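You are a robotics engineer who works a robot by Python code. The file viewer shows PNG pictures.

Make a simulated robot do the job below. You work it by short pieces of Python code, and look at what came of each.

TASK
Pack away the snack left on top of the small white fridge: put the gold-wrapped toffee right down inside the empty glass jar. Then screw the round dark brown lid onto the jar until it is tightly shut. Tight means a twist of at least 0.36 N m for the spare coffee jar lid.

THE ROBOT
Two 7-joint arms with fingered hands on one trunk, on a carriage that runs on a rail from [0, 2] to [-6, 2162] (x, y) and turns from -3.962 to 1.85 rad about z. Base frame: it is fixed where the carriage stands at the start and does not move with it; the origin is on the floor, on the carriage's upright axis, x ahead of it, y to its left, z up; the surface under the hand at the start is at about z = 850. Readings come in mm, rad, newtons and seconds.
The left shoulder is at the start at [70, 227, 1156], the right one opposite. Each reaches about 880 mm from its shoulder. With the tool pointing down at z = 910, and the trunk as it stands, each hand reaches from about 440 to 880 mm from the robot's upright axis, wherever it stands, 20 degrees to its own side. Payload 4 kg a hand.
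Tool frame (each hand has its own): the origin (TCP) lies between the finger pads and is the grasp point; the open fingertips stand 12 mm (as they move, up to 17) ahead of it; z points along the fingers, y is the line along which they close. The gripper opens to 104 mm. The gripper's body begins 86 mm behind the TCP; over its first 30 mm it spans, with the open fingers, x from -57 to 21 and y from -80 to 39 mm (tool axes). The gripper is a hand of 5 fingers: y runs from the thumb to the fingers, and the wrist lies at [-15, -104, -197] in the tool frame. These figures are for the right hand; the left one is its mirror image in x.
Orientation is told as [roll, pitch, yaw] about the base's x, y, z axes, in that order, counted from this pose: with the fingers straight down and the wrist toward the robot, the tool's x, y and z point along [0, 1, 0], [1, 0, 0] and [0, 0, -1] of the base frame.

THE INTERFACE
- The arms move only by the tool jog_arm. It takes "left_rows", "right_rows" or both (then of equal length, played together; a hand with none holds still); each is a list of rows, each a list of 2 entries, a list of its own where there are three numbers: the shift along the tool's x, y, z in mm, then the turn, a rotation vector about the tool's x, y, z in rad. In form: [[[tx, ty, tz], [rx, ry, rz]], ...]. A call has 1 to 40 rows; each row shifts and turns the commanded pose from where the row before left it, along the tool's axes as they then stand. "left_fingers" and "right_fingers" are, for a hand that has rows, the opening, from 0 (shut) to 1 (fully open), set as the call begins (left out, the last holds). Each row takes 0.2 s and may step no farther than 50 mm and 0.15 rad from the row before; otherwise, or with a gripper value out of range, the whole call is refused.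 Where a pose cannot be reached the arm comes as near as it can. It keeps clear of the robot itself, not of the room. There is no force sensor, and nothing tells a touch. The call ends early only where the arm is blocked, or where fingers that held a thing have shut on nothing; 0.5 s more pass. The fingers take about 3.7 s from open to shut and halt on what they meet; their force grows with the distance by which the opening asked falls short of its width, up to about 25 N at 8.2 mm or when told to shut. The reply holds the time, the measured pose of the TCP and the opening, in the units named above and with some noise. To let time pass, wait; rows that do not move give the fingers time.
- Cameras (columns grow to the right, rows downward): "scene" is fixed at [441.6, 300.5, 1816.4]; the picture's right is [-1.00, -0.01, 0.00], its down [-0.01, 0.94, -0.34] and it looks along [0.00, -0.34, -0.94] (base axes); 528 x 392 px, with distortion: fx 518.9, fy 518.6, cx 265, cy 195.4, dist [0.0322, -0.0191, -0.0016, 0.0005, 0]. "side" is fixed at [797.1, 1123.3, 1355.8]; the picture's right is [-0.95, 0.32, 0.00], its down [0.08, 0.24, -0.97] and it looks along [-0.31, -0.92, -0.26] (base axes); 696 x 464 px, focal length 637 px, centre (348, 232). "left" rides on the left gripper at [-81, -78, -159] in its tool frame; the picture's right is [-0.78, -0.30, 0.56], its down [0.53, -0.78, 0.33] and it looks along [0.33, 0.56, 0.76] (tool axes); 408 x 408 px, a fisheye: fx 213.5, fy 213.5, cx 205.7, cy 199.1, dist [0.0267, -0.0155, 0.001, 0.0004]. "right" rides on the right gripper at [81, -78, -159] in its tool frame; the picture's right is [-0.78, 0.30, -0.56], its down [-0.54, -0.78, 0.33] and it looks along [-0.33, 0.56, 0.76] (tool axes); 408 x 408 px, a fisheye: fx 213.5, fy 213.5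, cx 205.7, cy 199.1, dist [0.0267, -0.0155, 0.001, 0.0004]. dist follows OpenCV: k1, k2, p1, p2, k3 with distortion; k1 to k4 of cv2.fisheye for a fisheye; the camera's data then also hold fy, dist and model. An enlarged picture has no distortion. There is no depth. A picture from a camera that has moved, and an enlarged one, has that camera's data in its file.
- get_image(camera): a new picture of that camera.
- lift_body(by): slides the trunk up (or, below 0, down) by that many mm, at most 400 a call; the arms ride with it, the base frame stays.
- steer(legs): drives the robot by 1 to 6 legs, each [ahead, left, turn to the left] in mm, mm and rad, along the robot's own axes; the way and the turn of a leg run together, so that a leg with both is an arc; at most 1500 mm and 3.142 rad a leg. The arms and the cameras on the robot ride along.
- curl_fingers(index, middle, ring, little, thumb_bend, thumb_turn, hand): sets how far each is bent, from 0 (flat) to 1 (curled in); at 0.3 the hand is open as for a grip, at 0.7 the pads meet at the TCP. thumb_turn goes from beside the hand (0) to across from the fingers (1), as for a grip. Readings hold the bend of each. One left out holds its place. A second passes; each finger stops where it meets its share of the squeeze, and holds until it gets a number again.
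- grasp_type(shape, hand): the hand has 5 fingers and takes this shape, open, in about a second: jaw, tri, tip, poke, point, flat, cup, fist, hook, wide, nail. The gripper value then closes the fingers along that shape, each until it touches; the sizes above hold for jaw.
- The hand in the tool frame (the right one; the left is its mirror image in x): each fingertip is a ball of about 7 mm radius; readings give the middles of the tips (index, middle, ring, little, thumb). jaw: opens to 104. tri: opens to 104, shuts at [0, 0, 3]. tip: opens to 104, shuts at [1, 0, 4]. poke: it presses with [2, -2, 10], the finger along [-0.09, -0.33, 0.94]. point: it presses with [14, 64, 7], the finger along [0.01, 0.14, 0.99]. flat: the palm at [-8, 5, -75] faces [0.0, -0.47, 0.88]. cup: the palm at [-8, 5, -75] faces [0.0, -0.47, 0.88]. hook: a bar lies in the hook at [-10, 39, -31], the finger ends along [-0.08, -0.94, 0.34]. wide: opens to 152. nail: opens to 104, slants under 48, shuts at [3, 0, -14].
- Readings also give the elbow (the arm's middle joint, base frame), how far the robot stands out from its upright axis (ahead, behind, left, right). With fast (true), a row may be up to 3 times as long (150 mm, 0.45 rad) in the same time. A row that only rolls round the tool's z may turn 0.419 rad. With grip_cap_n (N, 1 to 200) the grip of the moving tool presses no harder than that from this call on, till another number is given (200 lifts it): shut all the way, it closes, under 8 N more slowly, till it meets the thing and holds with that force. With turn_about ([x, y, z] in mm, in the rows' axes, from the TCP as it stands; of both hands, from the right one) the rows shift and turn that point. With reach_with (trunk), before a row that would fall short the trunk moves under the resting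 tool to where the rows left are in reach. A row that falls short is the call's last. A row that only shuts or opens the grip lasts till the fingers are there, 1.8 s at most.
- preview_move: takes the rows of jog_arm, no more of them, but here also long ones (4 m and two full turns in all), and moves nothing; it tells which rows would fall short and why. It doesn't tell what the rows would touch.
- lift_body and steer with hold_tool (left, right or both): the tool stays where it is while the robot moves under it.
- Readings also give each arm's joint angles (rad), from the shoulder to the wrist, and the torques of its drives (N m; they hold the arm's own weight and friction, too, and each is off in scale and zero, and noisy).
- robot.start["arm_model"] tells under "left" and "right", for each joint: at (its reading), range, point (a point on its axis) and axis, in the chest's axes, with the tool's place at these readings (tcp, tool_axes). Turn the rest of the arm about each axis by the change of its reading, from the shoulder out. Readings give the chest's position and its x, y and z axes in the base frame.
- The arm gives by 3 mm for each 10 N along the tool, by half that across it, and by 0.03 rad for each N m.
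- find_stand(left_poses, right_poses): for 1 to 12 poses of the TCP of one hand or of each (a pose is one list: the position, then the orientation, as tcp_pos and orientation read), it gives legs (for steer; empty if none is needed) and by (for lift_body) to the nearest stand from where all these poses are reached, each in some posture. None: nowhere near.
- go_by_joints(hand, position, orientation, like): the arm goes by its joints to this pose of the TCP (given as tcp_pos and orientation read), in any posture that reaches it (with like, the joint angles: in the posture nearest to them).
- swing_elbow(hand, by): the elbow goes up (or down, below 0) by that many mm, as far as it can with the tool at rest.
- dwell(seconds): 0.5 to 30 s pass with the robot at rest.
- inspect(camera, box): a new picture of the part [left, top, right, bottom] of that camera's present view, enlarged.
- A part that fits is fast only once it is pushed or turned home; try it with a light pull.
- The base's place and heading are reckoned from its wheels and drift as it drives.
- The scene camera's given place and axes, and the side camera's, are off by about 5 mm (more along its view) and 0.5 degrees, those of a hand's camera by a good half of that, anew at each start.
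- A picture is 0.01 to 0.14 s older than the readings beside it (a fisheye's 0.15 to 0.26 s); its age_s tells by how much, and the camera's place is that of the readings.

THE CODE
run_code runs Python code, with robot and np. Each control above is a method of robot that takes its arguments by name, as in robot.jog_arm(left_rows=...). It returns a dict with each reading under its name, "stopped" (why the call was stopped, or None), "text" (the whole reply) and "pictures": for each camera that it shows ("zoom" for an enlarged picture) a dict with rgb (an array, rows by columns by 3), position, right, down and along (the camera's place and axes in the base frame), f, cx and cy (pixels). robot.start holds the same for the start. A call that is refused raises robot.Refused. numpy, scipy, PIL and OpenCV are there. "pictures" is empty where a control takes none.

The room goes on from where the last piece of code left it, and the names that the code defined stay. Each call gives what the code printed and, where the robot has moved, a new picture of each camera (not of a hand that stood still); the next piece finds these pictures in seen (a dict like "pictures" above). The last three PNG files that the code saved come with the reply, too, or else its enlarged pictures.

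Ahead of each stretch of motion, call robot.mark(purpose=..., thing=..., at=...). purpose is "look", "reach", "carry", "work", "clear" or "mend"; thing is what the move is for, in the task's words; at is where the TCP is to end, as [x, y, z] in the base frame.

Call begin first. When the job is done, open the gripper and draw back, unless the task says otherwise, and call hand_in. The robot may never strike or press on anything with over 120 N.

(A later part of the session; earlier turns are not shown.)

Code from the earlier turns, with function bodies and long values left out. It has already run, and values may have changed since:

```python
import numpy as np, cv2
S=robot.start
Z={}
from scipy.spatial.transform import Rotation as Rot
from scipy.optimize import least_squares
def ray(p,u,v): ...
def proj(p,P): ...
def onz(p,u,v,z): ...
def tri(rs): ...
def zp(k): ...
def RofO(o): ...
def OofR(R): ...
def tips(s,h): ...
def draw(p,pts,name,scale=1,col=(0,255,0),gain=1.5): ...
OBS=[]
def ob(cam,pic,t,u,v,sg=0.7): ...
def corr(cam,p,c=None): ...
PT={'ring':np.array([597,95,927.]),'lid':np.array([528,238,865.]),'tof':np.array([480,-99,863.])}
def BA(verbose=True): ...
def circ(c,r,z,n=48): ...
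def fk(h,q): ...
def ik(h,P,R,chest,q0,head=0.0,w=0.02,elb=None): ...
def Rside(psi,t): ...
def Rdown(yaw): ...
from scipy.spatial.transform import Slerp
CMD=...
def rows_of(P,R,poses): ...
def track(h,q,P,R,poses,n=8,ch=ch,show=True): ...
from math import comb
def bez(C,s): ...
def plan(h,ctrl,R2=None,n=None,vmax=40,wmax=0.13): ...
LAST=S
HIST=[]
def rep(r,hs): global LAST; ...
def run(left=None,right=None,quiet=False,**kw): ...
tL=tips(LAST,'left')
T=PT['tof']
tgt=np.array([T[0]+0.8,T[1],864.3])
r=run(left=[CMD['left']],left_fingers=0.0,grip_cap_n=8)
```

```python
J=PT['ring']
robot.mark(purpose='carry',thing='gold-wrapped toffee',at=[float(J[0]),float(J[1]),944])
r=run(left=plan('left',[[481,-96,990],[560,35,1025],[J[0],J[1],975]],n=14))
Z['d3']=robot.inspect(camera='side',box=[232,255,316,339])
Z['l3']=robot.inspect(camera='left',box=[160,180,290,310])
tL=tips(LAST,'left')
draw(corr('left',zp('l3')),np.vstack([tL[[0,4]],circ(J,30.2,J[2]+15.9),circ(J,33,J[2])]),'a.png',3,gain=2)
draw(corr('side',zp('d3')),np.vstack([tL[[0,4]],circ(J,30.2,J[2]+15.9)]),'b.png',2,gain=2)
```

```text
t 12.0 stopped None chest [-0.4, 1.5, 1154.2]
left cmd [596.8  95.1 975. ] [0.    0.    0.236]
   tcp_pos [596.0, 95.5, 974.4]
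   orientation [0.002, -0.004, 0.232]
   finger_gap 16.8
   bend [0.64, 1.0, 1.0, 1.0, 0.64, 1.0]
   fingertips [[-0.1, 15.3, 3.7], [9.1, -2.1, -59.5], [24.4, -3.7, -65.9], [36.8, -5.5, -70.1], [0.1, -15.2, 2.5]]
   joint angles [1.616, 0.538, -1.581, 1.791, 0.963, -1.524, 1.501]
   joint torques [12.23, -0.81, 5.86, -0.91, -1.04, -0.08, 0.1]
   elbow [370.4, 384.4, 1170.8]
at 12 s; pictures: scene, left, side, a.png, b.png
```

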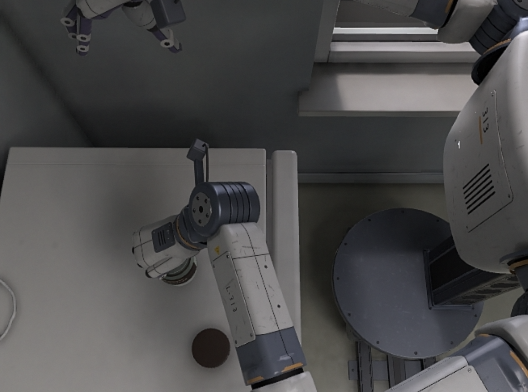

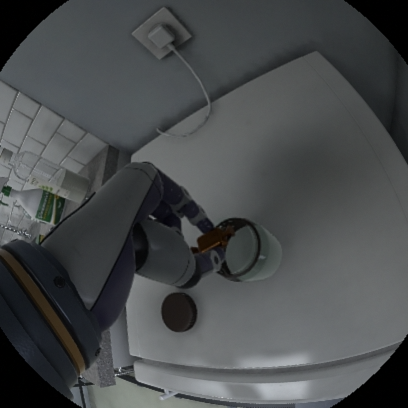

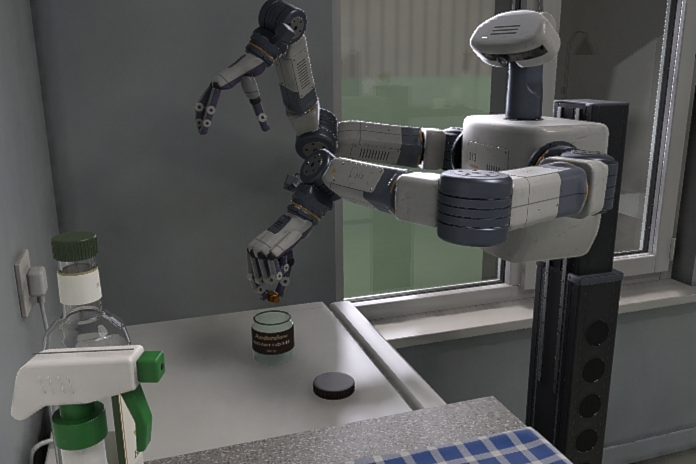

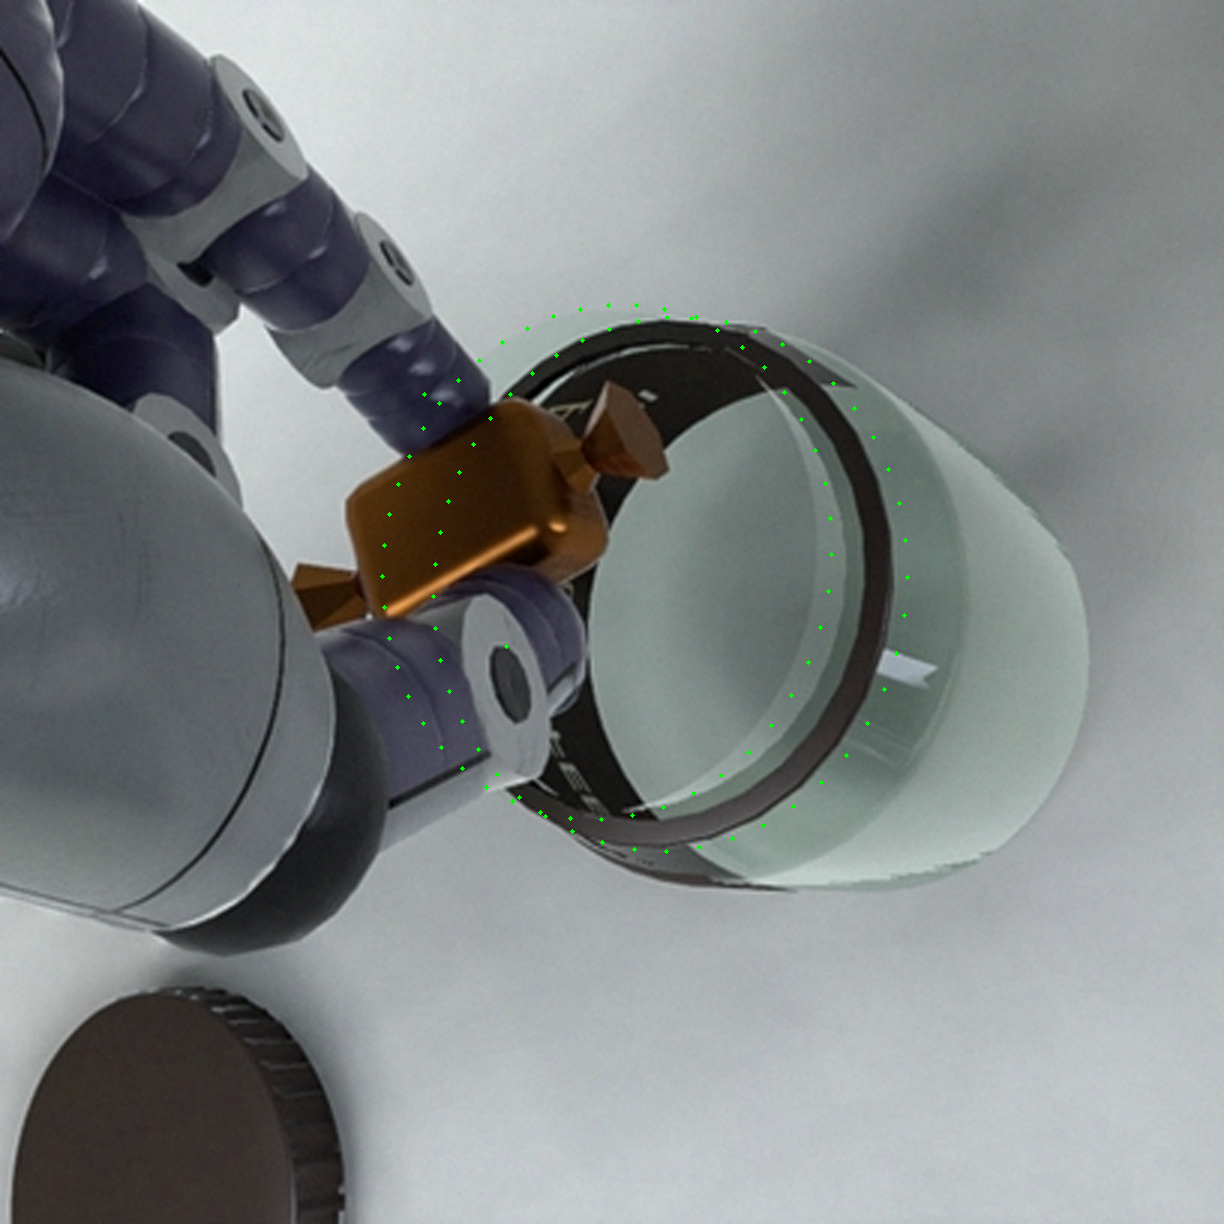

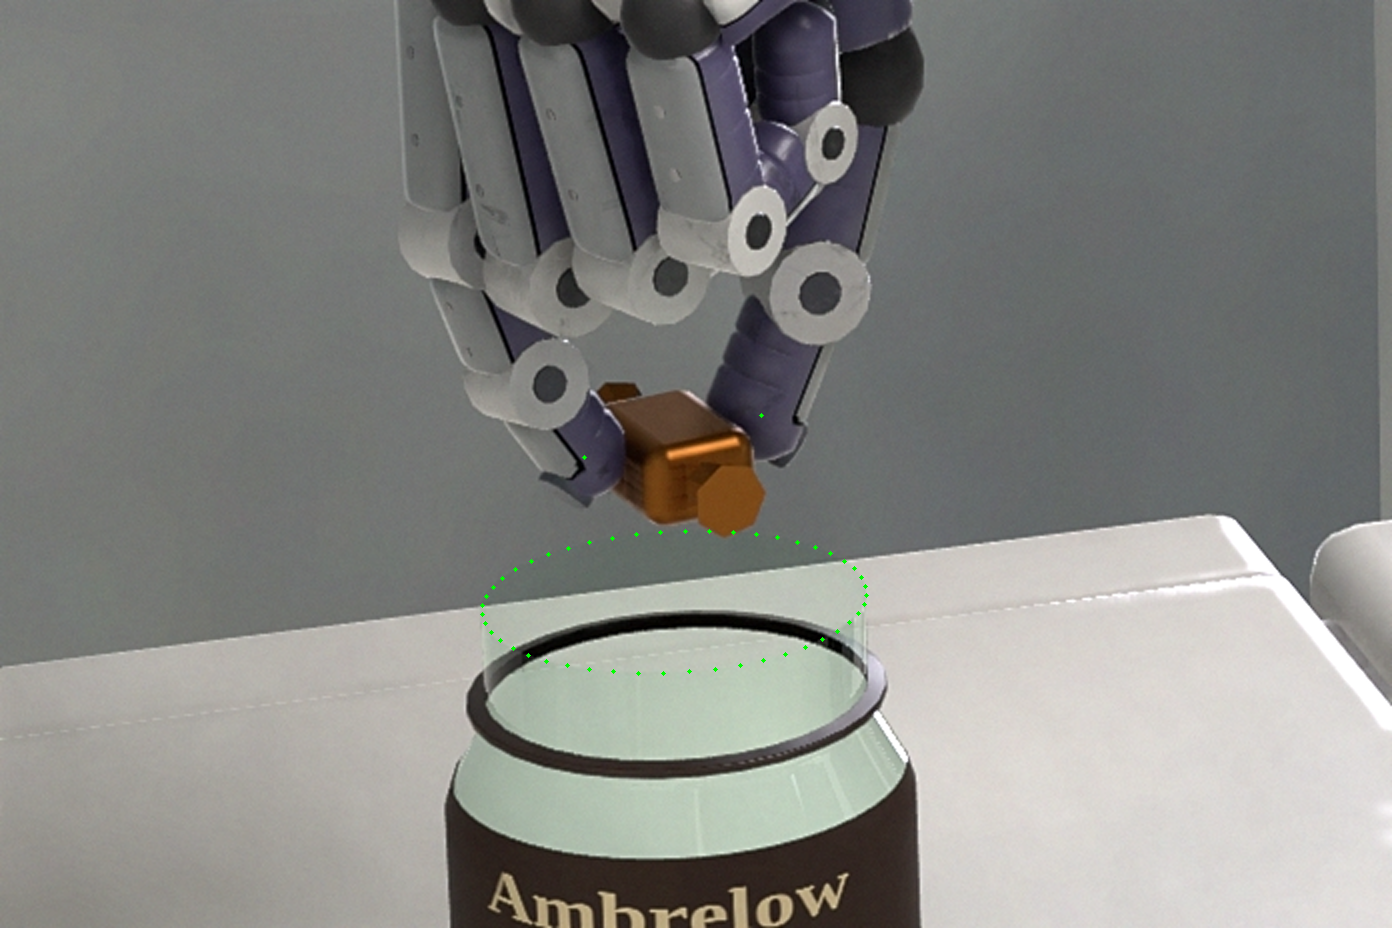

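```python
def fitc(p,uvs,z,r=None):
    P=np.array([onz(p,u,v,z) for u,v in uvs])[:,:2]
    if r is None:
        s=least_squares(lambda x:np.linalg.norm(P-x[:2],axis=1)-x[2],np.r_[P.mean(0),30])
    else:
        s=least_squares(lambda x:np.linalg.norm(P-x[:2],axis=1)-r,P.mean(0))
    return s.x,s.fun.std()
from scipy.ndimage import map_coordinates
def ringline(p,c,z,r0=31.5,n=72,half=6):
    g=p['rgb'].astype(float)[:,:,1];out=[]
    for a in np.linspace(0,2*np.pi,n,endpoint=False):
        rr=np.linspace(r0-half,r0+half,121)
        uv=proj(p,np.stack([c[0]+rr*np.cos(a),c[1]+rr*np.sin(a),np.full(121,z)],1))
        v=map_coordinates(g,[uv[:,1]-.5,uv[:,0]-.5],order=1)
        th=(v.min()+min(v[:8].mean(),v[-8:].mean()))/2
        if min(v[:8].mean(),v[-8:].mean())-v.min()<22: continue
        i=np.where(v<th)[0]
        if len(i)==i[-1]-i[0]+1 and 20<len(i)<(85 if half>6 else 55): out.append(uv[i].mean(0))
    return out
for cam,k,hf in [('left','l3',6),('left','l_jar',6),('right','r_jar',6),('scene','s_jar',6),('side','d_jar2',8)]:
    p=corr(cam,zp(k));uv=ringline(p,J,J[2],half=hf);print(cam,k,len(uv),fitc(p,uv,J[2]))
Z['l3b']=robot.inspect(camera='left',box=[149,282,209,342])
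L=PT['lid']
draw(corr('left',zp('l3b')),np.vstack([circ(L,32.5,L[2]),circ(L,33,L[2]-14.7),L]),'a.png',3,gain=2)
```

```text
left l3 24 (array([597.43332393,  96.9645093 ,  31.49615755]), np.float64(0.15231125824314518))
left l_jar 52 (array([597.33445312,  95.91557899,  31.364639  ]), np.float64(0.20018056377470517))
right r_jar 29 (array([597.36046053,  93.12922378,  30.72316634]), np.float64(0.36219015536865545))
scene s_jar 45 (array([597.03563209,  95.16923151,  31.58147985]), np.float64(0.06339366359568538))
side d_jar2 56 (array([596.98973752,  94.83827172,  30.97858119]), np.float64(0.31935451913196616))
at 12 s; pictures: a.png
```

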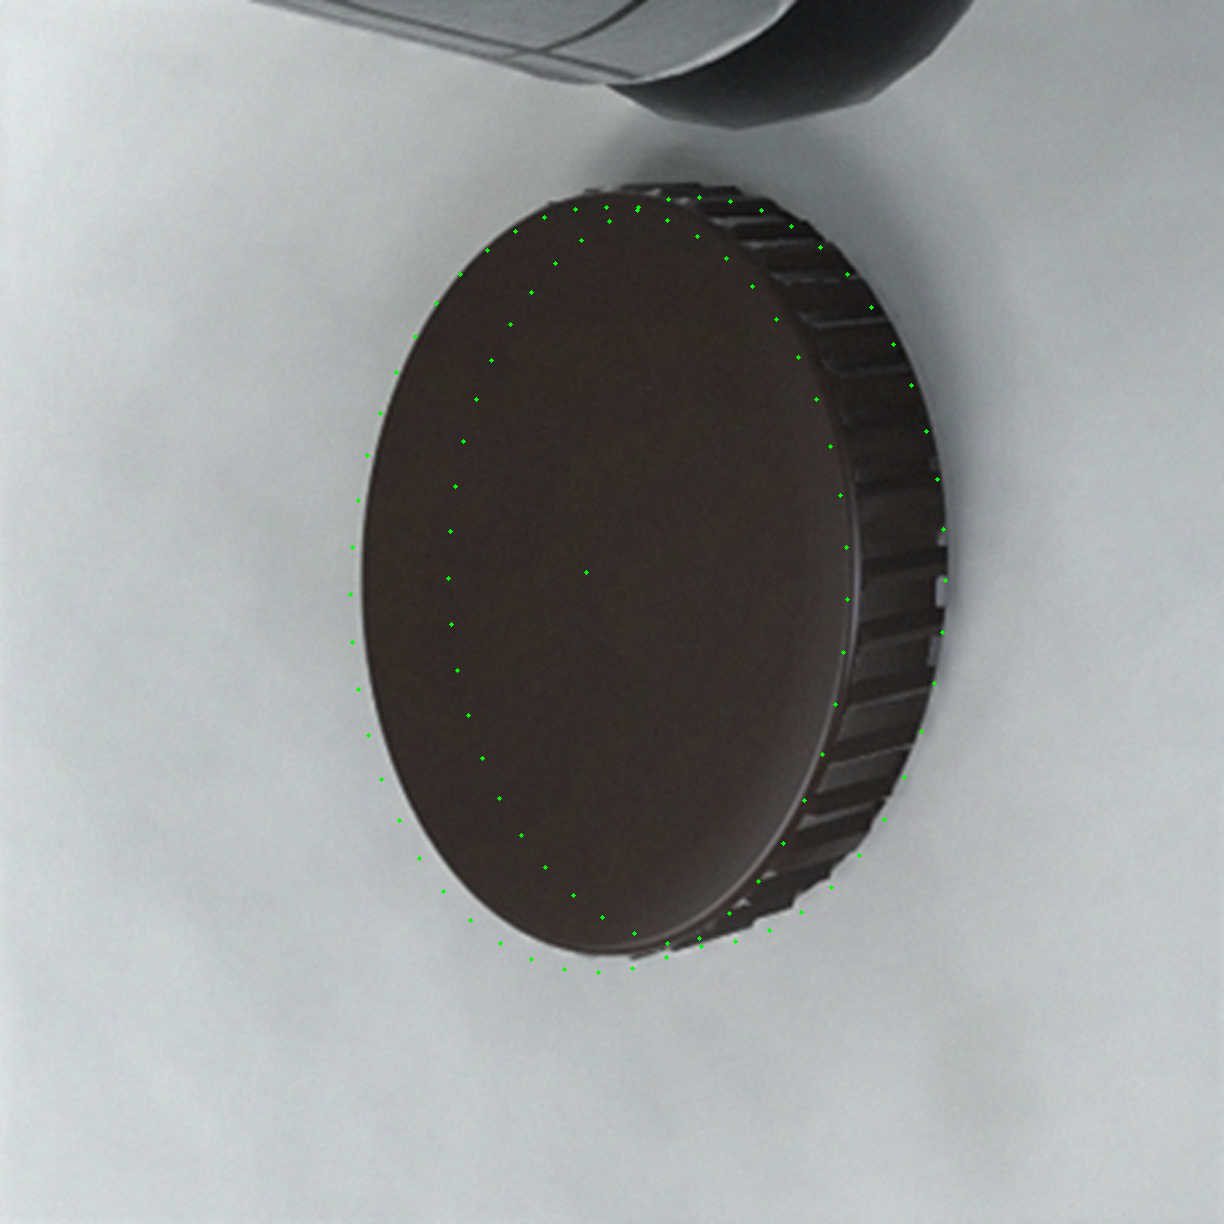

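```python
OBS[:]=[o for o in OBS if not(isinstance(o[2],str) and o[2]=='ring')]
for cam,k,hf,sg in [('left','l3',6,0.7),('left','l_jar',6,1.3),('right','r_jar',6,1.5),('scene','s_jar',6,.5),('side','d_jar2',8,.5)]:
    p=corr(cam,zp(k));c,_=fitc(p,ringline(p,J,J[2],half=hf),J[2]);ob(cam,zp(k),'ring',*proj(p,[c[0],c[1],J[2]])[0],sg)
ob('left',zp('l3b'),'lid',598/3,555/3,1.0)
ob('side',zp('d3'),tL[0],586/2,458/2,0.8);ob('side',zp('d3'),tL[4],755/2,413/2,1.0)
BA(False)
J=PT['ring']
r=run(left=plan('left',[[J[0]+0.3,J[1]+0.3,J[2]+15.9+3.0]],n=5))
Z['d4']=robot.inspect(camera='side',box=[232,275,316,359])
draw(zp('d4'),None,'b.png',2,gain=2)
```

```text
scene [-0.2  1.4 10.1 -4.6  8.8  2.9]
side [-0.4 -0.  -3.6  2.2 -6.5  3.7]
left [-0.5 -2.   4.3 -2.1 -3.3  1.4]
right [ 1.1  4.1 -0.4 -1.5  0.3 -1.2]
lid [529.9 240.4 865.9] [0.8 1.  1. ]
ring [597.1  95.8 928.3] [0.5 0.7 0.7]
tof [480.7 -96.  865. ] [0.6 0.8 0.8]
t 13.4 stopped None chest [-0.4, 1.4, 1154.7]
left cmd [597.4  96.1 947.2] [0.    0.    0.236]
   tcp_pos [597.6, 96.0, 946.8]
   orientation [0.002, -0.004, 0.234]
   finger_gap 17.2
   bend [0.64, 1.0, 1.0, 1.0, 0.64, 1.0]
   fingertips [[-0.1, 15.3, 3.7], [9.1, -2.1, -59.5], [24.4, -3.7, -65.9], [36.8, -5.5, -70.1], [-0.5, -14.7, 1.4]]
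   joint angles [1.581, 0.536, -1.621, 1.789, 0.92, -1.484, 1.531]
   joint torques [12.15, -0.83, 5.81, -0.54, -0.96, -0.01, 0.06]
   elbow [373.8, 383.4, 1157.9]
at 13 s; pictures: scene, left, side, b.png
```

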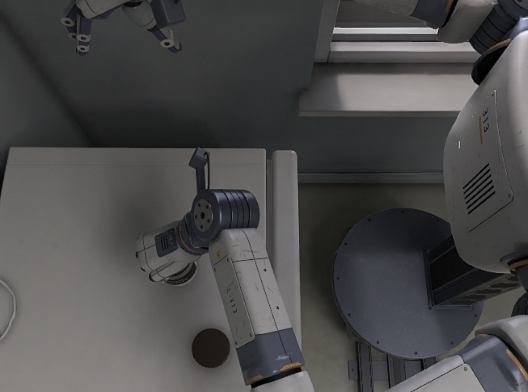

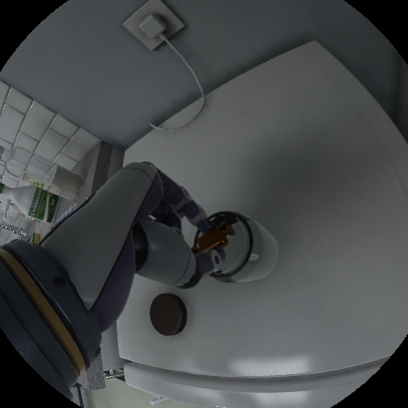

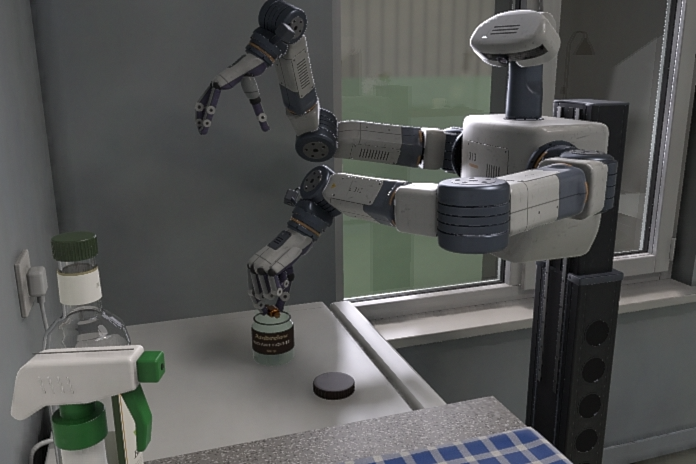

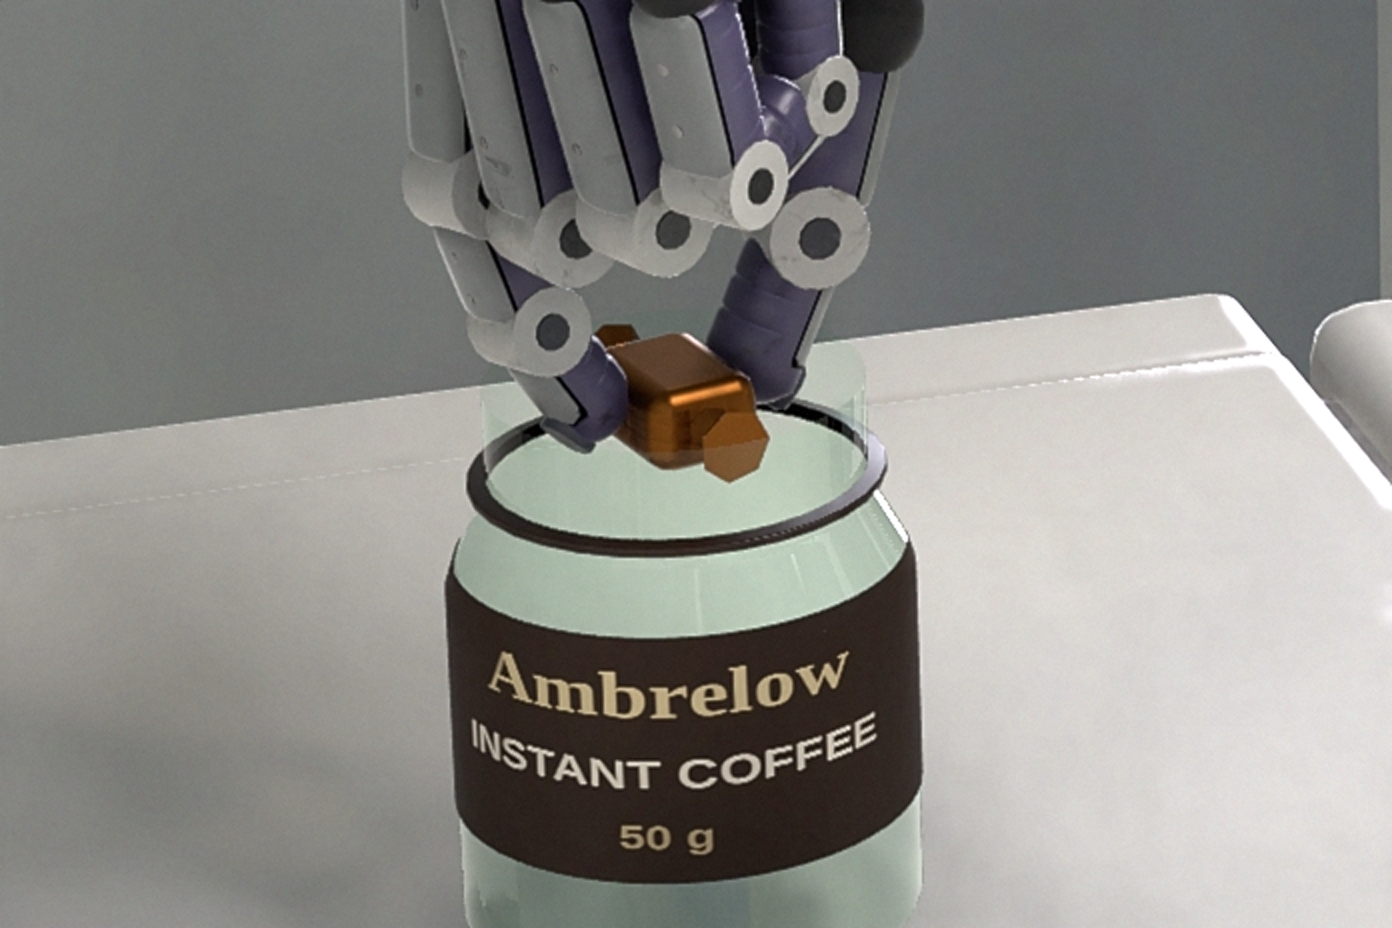

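```python
robot.mark(purpose='clear',thing='gold-wrapped toffee',at=CMD['left'][0].tolist())
r=run(left=[CMD['left']],left_fingers=0.225)
Z['d5']=robot.inspect(camera='side',box=[228,285,318,375])
Z['l5']=robot.inspect(camera='left',box=[180,195,290,305])
draw(zp('d5'),None,'b.png',2,gain=2)
draw(corr('left',zp('l5')),circ(J,31.5,J[2]),'a.png',2,gain=2)
```

```text
t 14.6 stopped None chest [-0.4, 1.5, 1154.7]
left cmd [597.4  96.1 947.2] [0.    0.    0.236]
   tcp_pos [597.5, 96.2, 946.8]
   orientation [0.0, -0.004, 0.234]
   finger_gap 22.5
   bend [0.61, 0.97, 0.99, 0.99, 0.61, 1.0]
   fingertips [[0.1, 17.8, 3.6], [8.1, -3.1, -53.1], [24.9, -6.0, -61.5], [37.3, -7.4, -65.8], [-1.0, -19.2, 2.9]]
   joint angles [1.581, 0.538, -1.621, 1.791, 0.92, -1.484, 1.531]
   joint torques [12.51, -0.88, 5.73, -0.8, -0.96, -0.07, 0.12]
   elbow [372.5, 383.4, 1159.5]
at 15 s; pictures: scene, left, side, b.png, a.png
```

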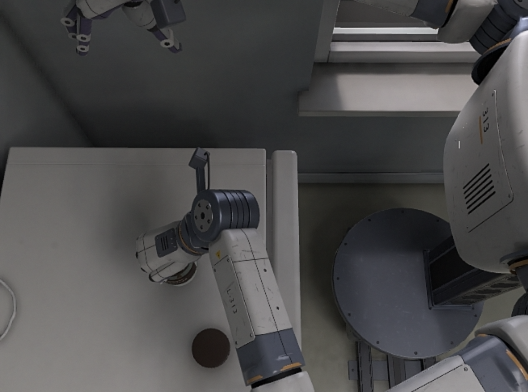

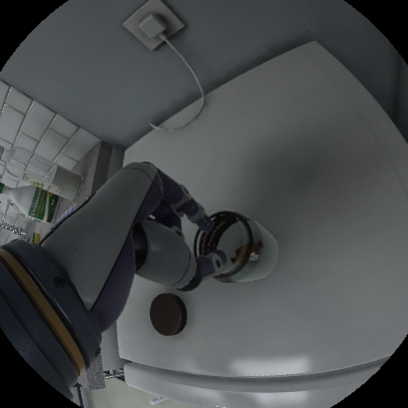

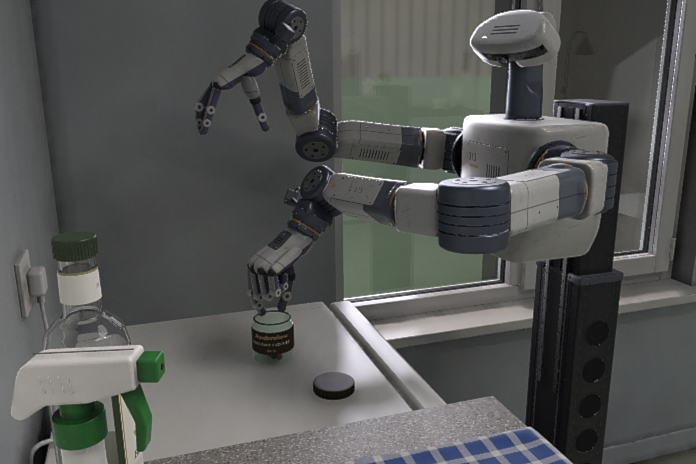

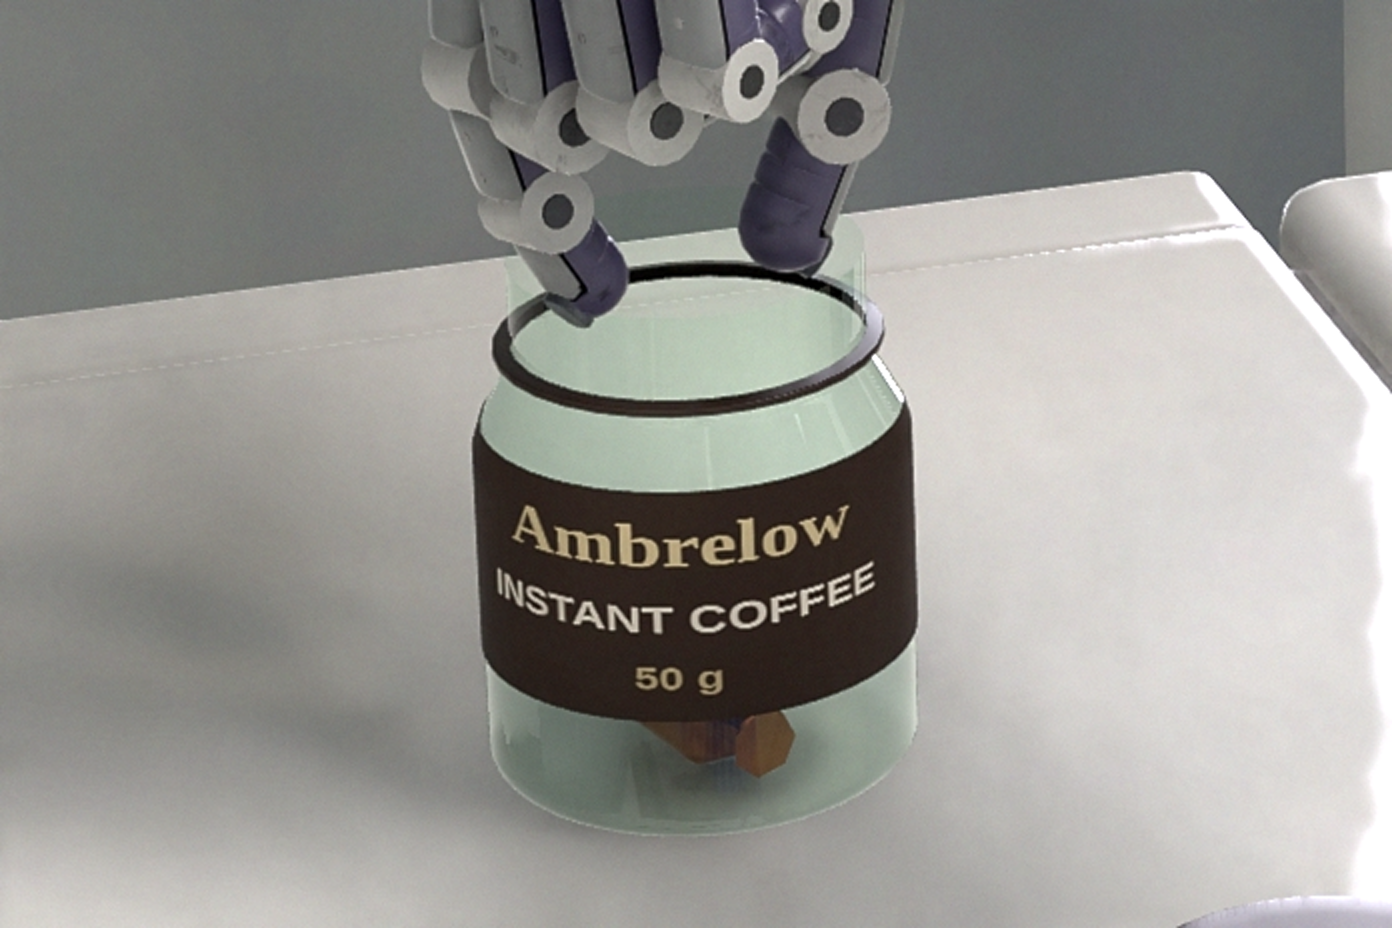

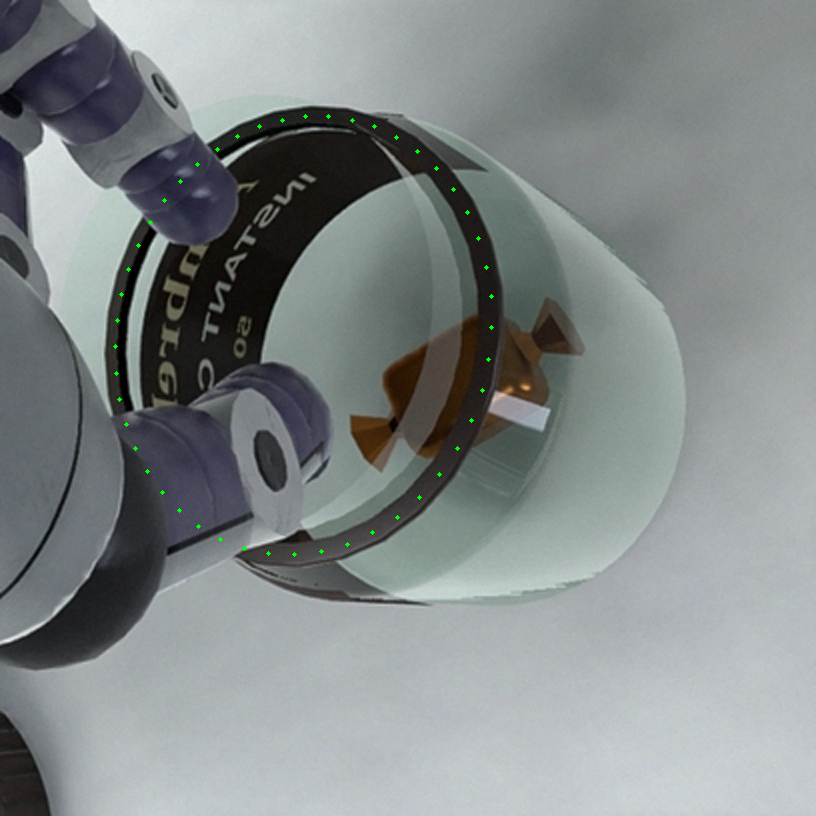

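```python
print([l for l in LAST['text'].split('\n') if 'allow' in l])
p=corr('left',zp('l5'));c,_=fitc(p,ringline(p,J,J[2]),J[2]);print(c);ob('left',zp('l5'),'ring',*proj(p,[c[0],c[1],J[2]])[0],0.7)
L=PT['lid'];Y0=60
RL=Rdown(Y0)
off=np.array([1.2,0,0])   # lid axis in the tool frame
G=np.array([L[0],L[1],864.0])-RL@off
ps=[(G+[0,0,45],RL),(G,RL),(G+[0,0,110],RL),([J[0],J[1],970],RL)]+[([J[0],J[1],946],Rdown(y)) for y in (60,0,-60,-120,-140,-160,-180)]
pv=robot.preview_move(left_rows=rows_of(*CMD['left'],ps));print(pv['text'])
pv=robot.preview_move(left_rows=rows_of(*CMD['left'],ps[:8]))
if 'every row is in reach' in pv['text']:
    robot.mark(purpose='reach',thing='round dark brown lid',at=G.tolist())
    P=CMD['left'][0]
    r=run(left=plan('left',[P+[0,0,65],[540,222,1015],G+[0,0,42]],RL,n=13))
    r=robot.grasp_type(shape='tri',hand='left');rep(r,['left'])
    Z['l6']=robot.inspect(camera='left',box=[165,175,305,315])
    Z['d6']=robot.inspect(camera='side',box=[284,315,384,415])
    tL=tips(LAST,'left')
    draw(corr('left',zp('l6')),np.vstack([tL,circ(L,32.5,L[2]),L]),'a.png',3,gain=2)
    draw(corr('side',zp('d6')),np.vstack([tL,circ(L,32.5,L[2])]),'b.png',2,gain=2)
```

```text
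["left joints allow a turn about the tool's z of: [3.665, -2.094]"]
[598.30224314  97.72615809  33.17909223]
every row is in reach
left fingertips at the last pose, as now bent (base frame): [[579.0, 96.0, 942.0], [600.0, 88.0, 999.0], [603.0, 71.0, 1007.0], [604.0, 59.0, 1012.0], [616.0, 97.0, 943.0]]
t 17.6 stopped None chest [0.2, 1.5, 1152.3]
left cmd [530.9 239.8 906. ] [0.    0.    1.047]
   tcp_pos [529.7, 239.8, 906.7]
   orientation [-0.004, -0.002, 1.046]
   finger_gap 23.1
   bend [0.61, 0.93, 0.95, 0.96, 0.61, 1.0]
   fingertips [[0.1, 17.8, 3.6], [8.1, -3.7, -47.6], [24.9, -7.2, -55.2], [35.7, -8.4, -61.9], [-0.5, -18.7, 3.3]]
   joint angles [1.571, 0.754, -1.723, 1.95, 1.004, -1.831, 2.215]
   joint torques [11.17, -1.38, 5.42, -1.05, -0.67, -0.32, 0.02]
   elbow [330.5, 443.5, 1146.8]
t 18.5 stopped None chest [0.3, 1.6, 1152.4]
left cmd [530.9 239.8 906. ] [0.    0.    1.047]
   tcp_pos [529.9, 239.7, 906.5]
   orientation [-0.003, 0.003, 1.043]
   finger_gap 95.6
   bend [0.31, 0.36, 0.95, 0.96, 0.33, 0.98]
   fingertips [[-9.0, 57.6, 2.6], [9.2, 51.7, 5.0], [24.9, -7.2, -55.2], [35.7, -8.4, -61.9], [-0.6, -57.9, 2.2]]
   joint angles [1.569, 0.754, -1.721, 1.948, 1.004, -1.831, 2.213]
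   joint torques [10.78, -0.9, 5.2, -0.55, -0.78, -0.47, 0.12]
   elbow [330.5, 443.5, 1146.8]
at 19 s; pictures: scene, left, side, a.png, b.png
```

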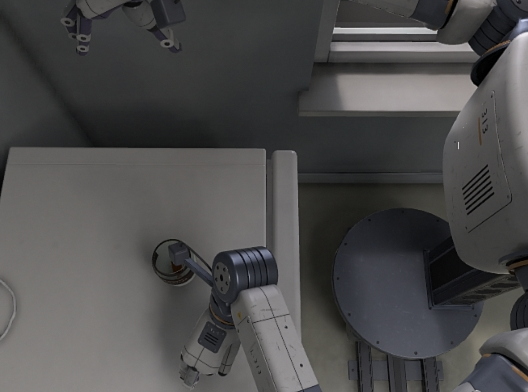

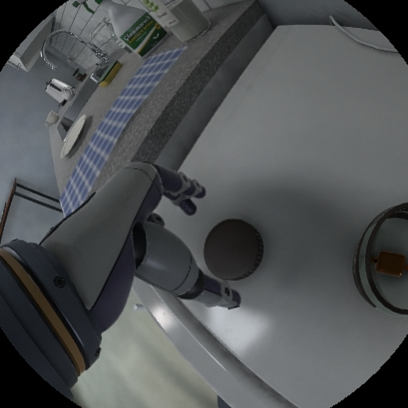

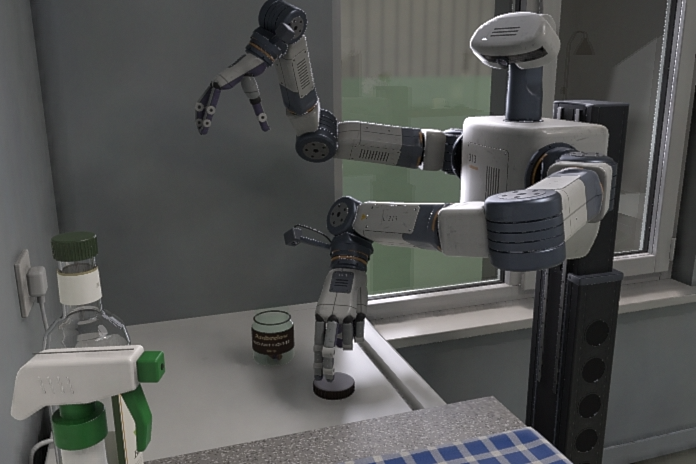

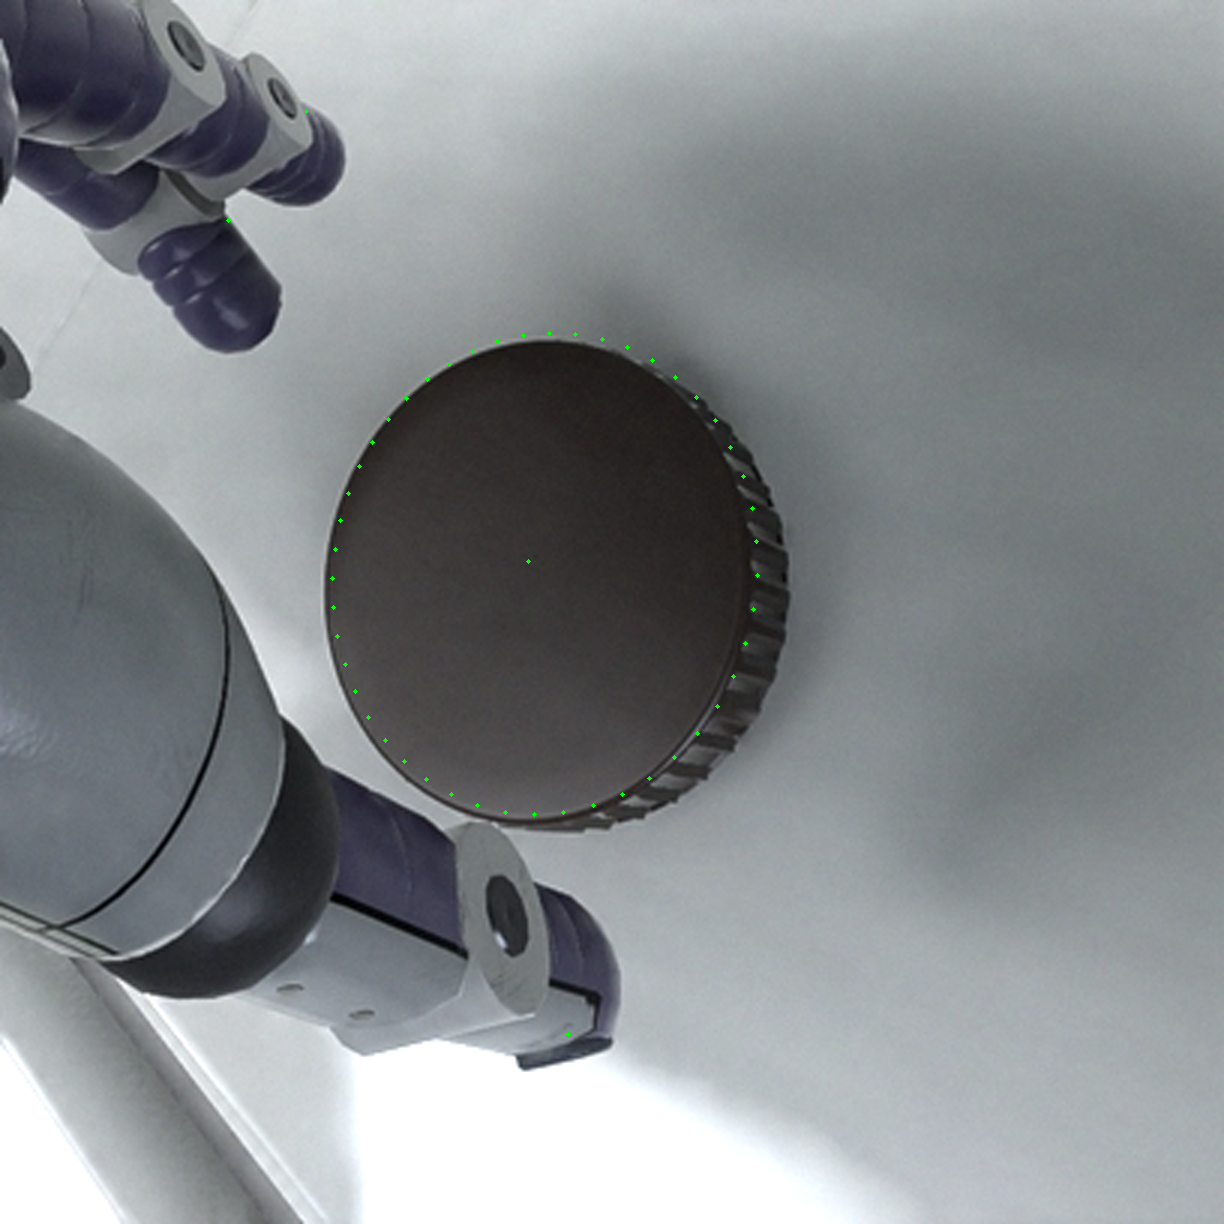

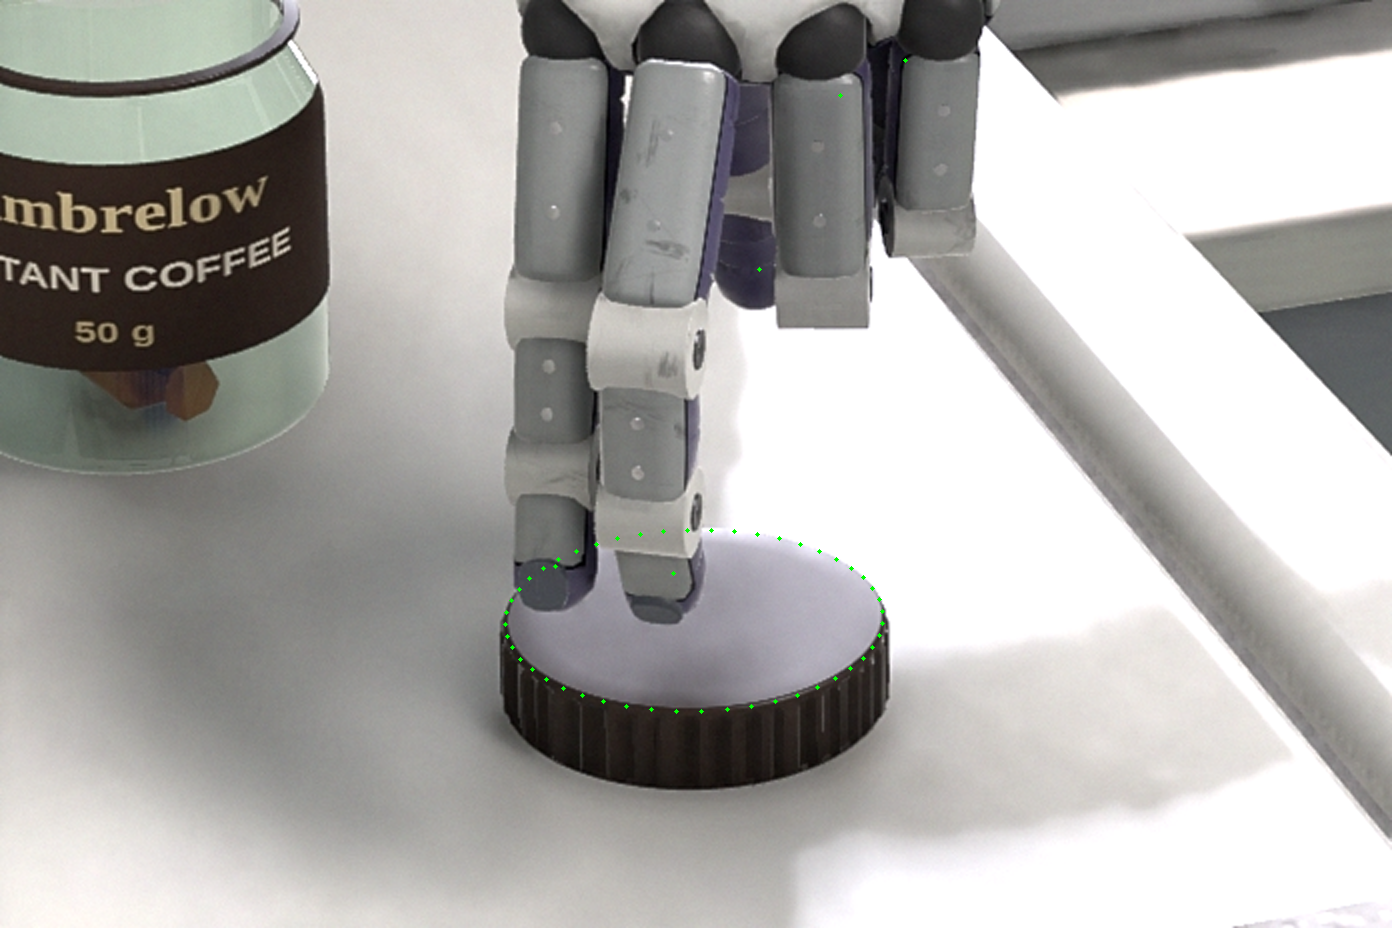

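```python
OBS.pop()
ob('left',zp('l6'),'lid',522/3,567/3,0.7)
ob('left',zp('l5'),'ring',*(proj(corr('left',zp('l5')),J)[0]+[-0.5,0]),0.7)
BA(False);J=PT['ring'];L=PT['lid']
G=np.array([L[0]+0.5,L[1]+0.3,864.2])
r=run(left=plan('left',[G],n=5),left_fingers=0.80)
r=run(left=[CMD['left']],left_fingers=0.0,grip_cap_n=200)
Z['l7']=robot.inspect(camera='left',box=[145,175,285,315])
Z['d7']=robot.inspect(camera='side',box=[284,325,384,425])
tL=tips(LAST,'left')
draw(corr('left',zp('l7')),np.vstack([tL,circ(L,32.5,L[2]),L]),'a.png',3,gain=2)
draw(corr('side',zp('d7')),np.vstack([tL,circ(L,32.5,L[2])]),'b.png',2,gain=2)
```

```text
scene [-0.   1.3 10.1 -4.5  8.7  1.9]
side [ 0.  -0.2 -3.2  2.1 -6.9  3.1]
left [-0.4 -2.3  4.  -3.2 -3.5  1.1]
right [ 1.1  4.  -0.4 -1.6  0.3 -1.6]
lid [529.3 240.3 866.1] [0.6 0.7 0.9]
ring [596.9  95.7 928.3] [0.4 0.6 0.6]
tof [480.6 -96.2 865. ] [0.6 0.7 0.8]
t 21.9 stopped None chest [0.3, 1.6, 1152.4]
left cmd [529.8 240.6 864.2] [0.    0.    1.047]
   tcp_pos [529.4, 240.9, 865.0]
   orientation [-0.003, 0.001, 1.046]
   finger_gap 82.7
   bend [0.38, 0.38, 0.95, 0.96, 0.38, 0.98]
   fingertips [[-9.1, 47.6, 4.1], [9.3, 48.6, 3.9], [24.9, -7.2, -55.2], [35.7, -8.4, -61.9], [-0.1, -49.7, 2.6]]
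   joint angles [1.489, 0.745, -1.752, 1.923, 0.927, -1.777, 2.244]
   joint torques [10.75, -0.65, 5.46, 0.24, -0.88, -0.36, 0.1]
   elbow [330.4, 441.5, 1130.3]
t 23.6 stopped None chest [0.3, 1.6, 1152.4]
left cmd [529.8 240.6 864.2] [0.    0.    1.047]
   tcp_pos [529.2, 241.0, 865.2]
   orientation [-0.003, 0.0, 1.046]
   finger_gap 53.8
   bend [0.48, 0.48, 0.99, 1.0, 0.51, 0.99]
   fingertips [[-8.1, 35.7, 3.9], [10.7, 36.6, 4.1], [24.2, -8.4, -60.9], [36.6, -8.5, -66.9], [-1.5, -37.1, 3.0]]
   joint angles [1.489, 0.745, -1.752, 1.925, 0.927, -1.778, 2.244]
   joint torques [10.81, -1.0, 5.24, 0.19, -0.7, -0.41, 0.08]
   elbow [330.4, 441.5, 1130.3]
at 24 s; pictures: scene, left, side, a.png, b.png
```

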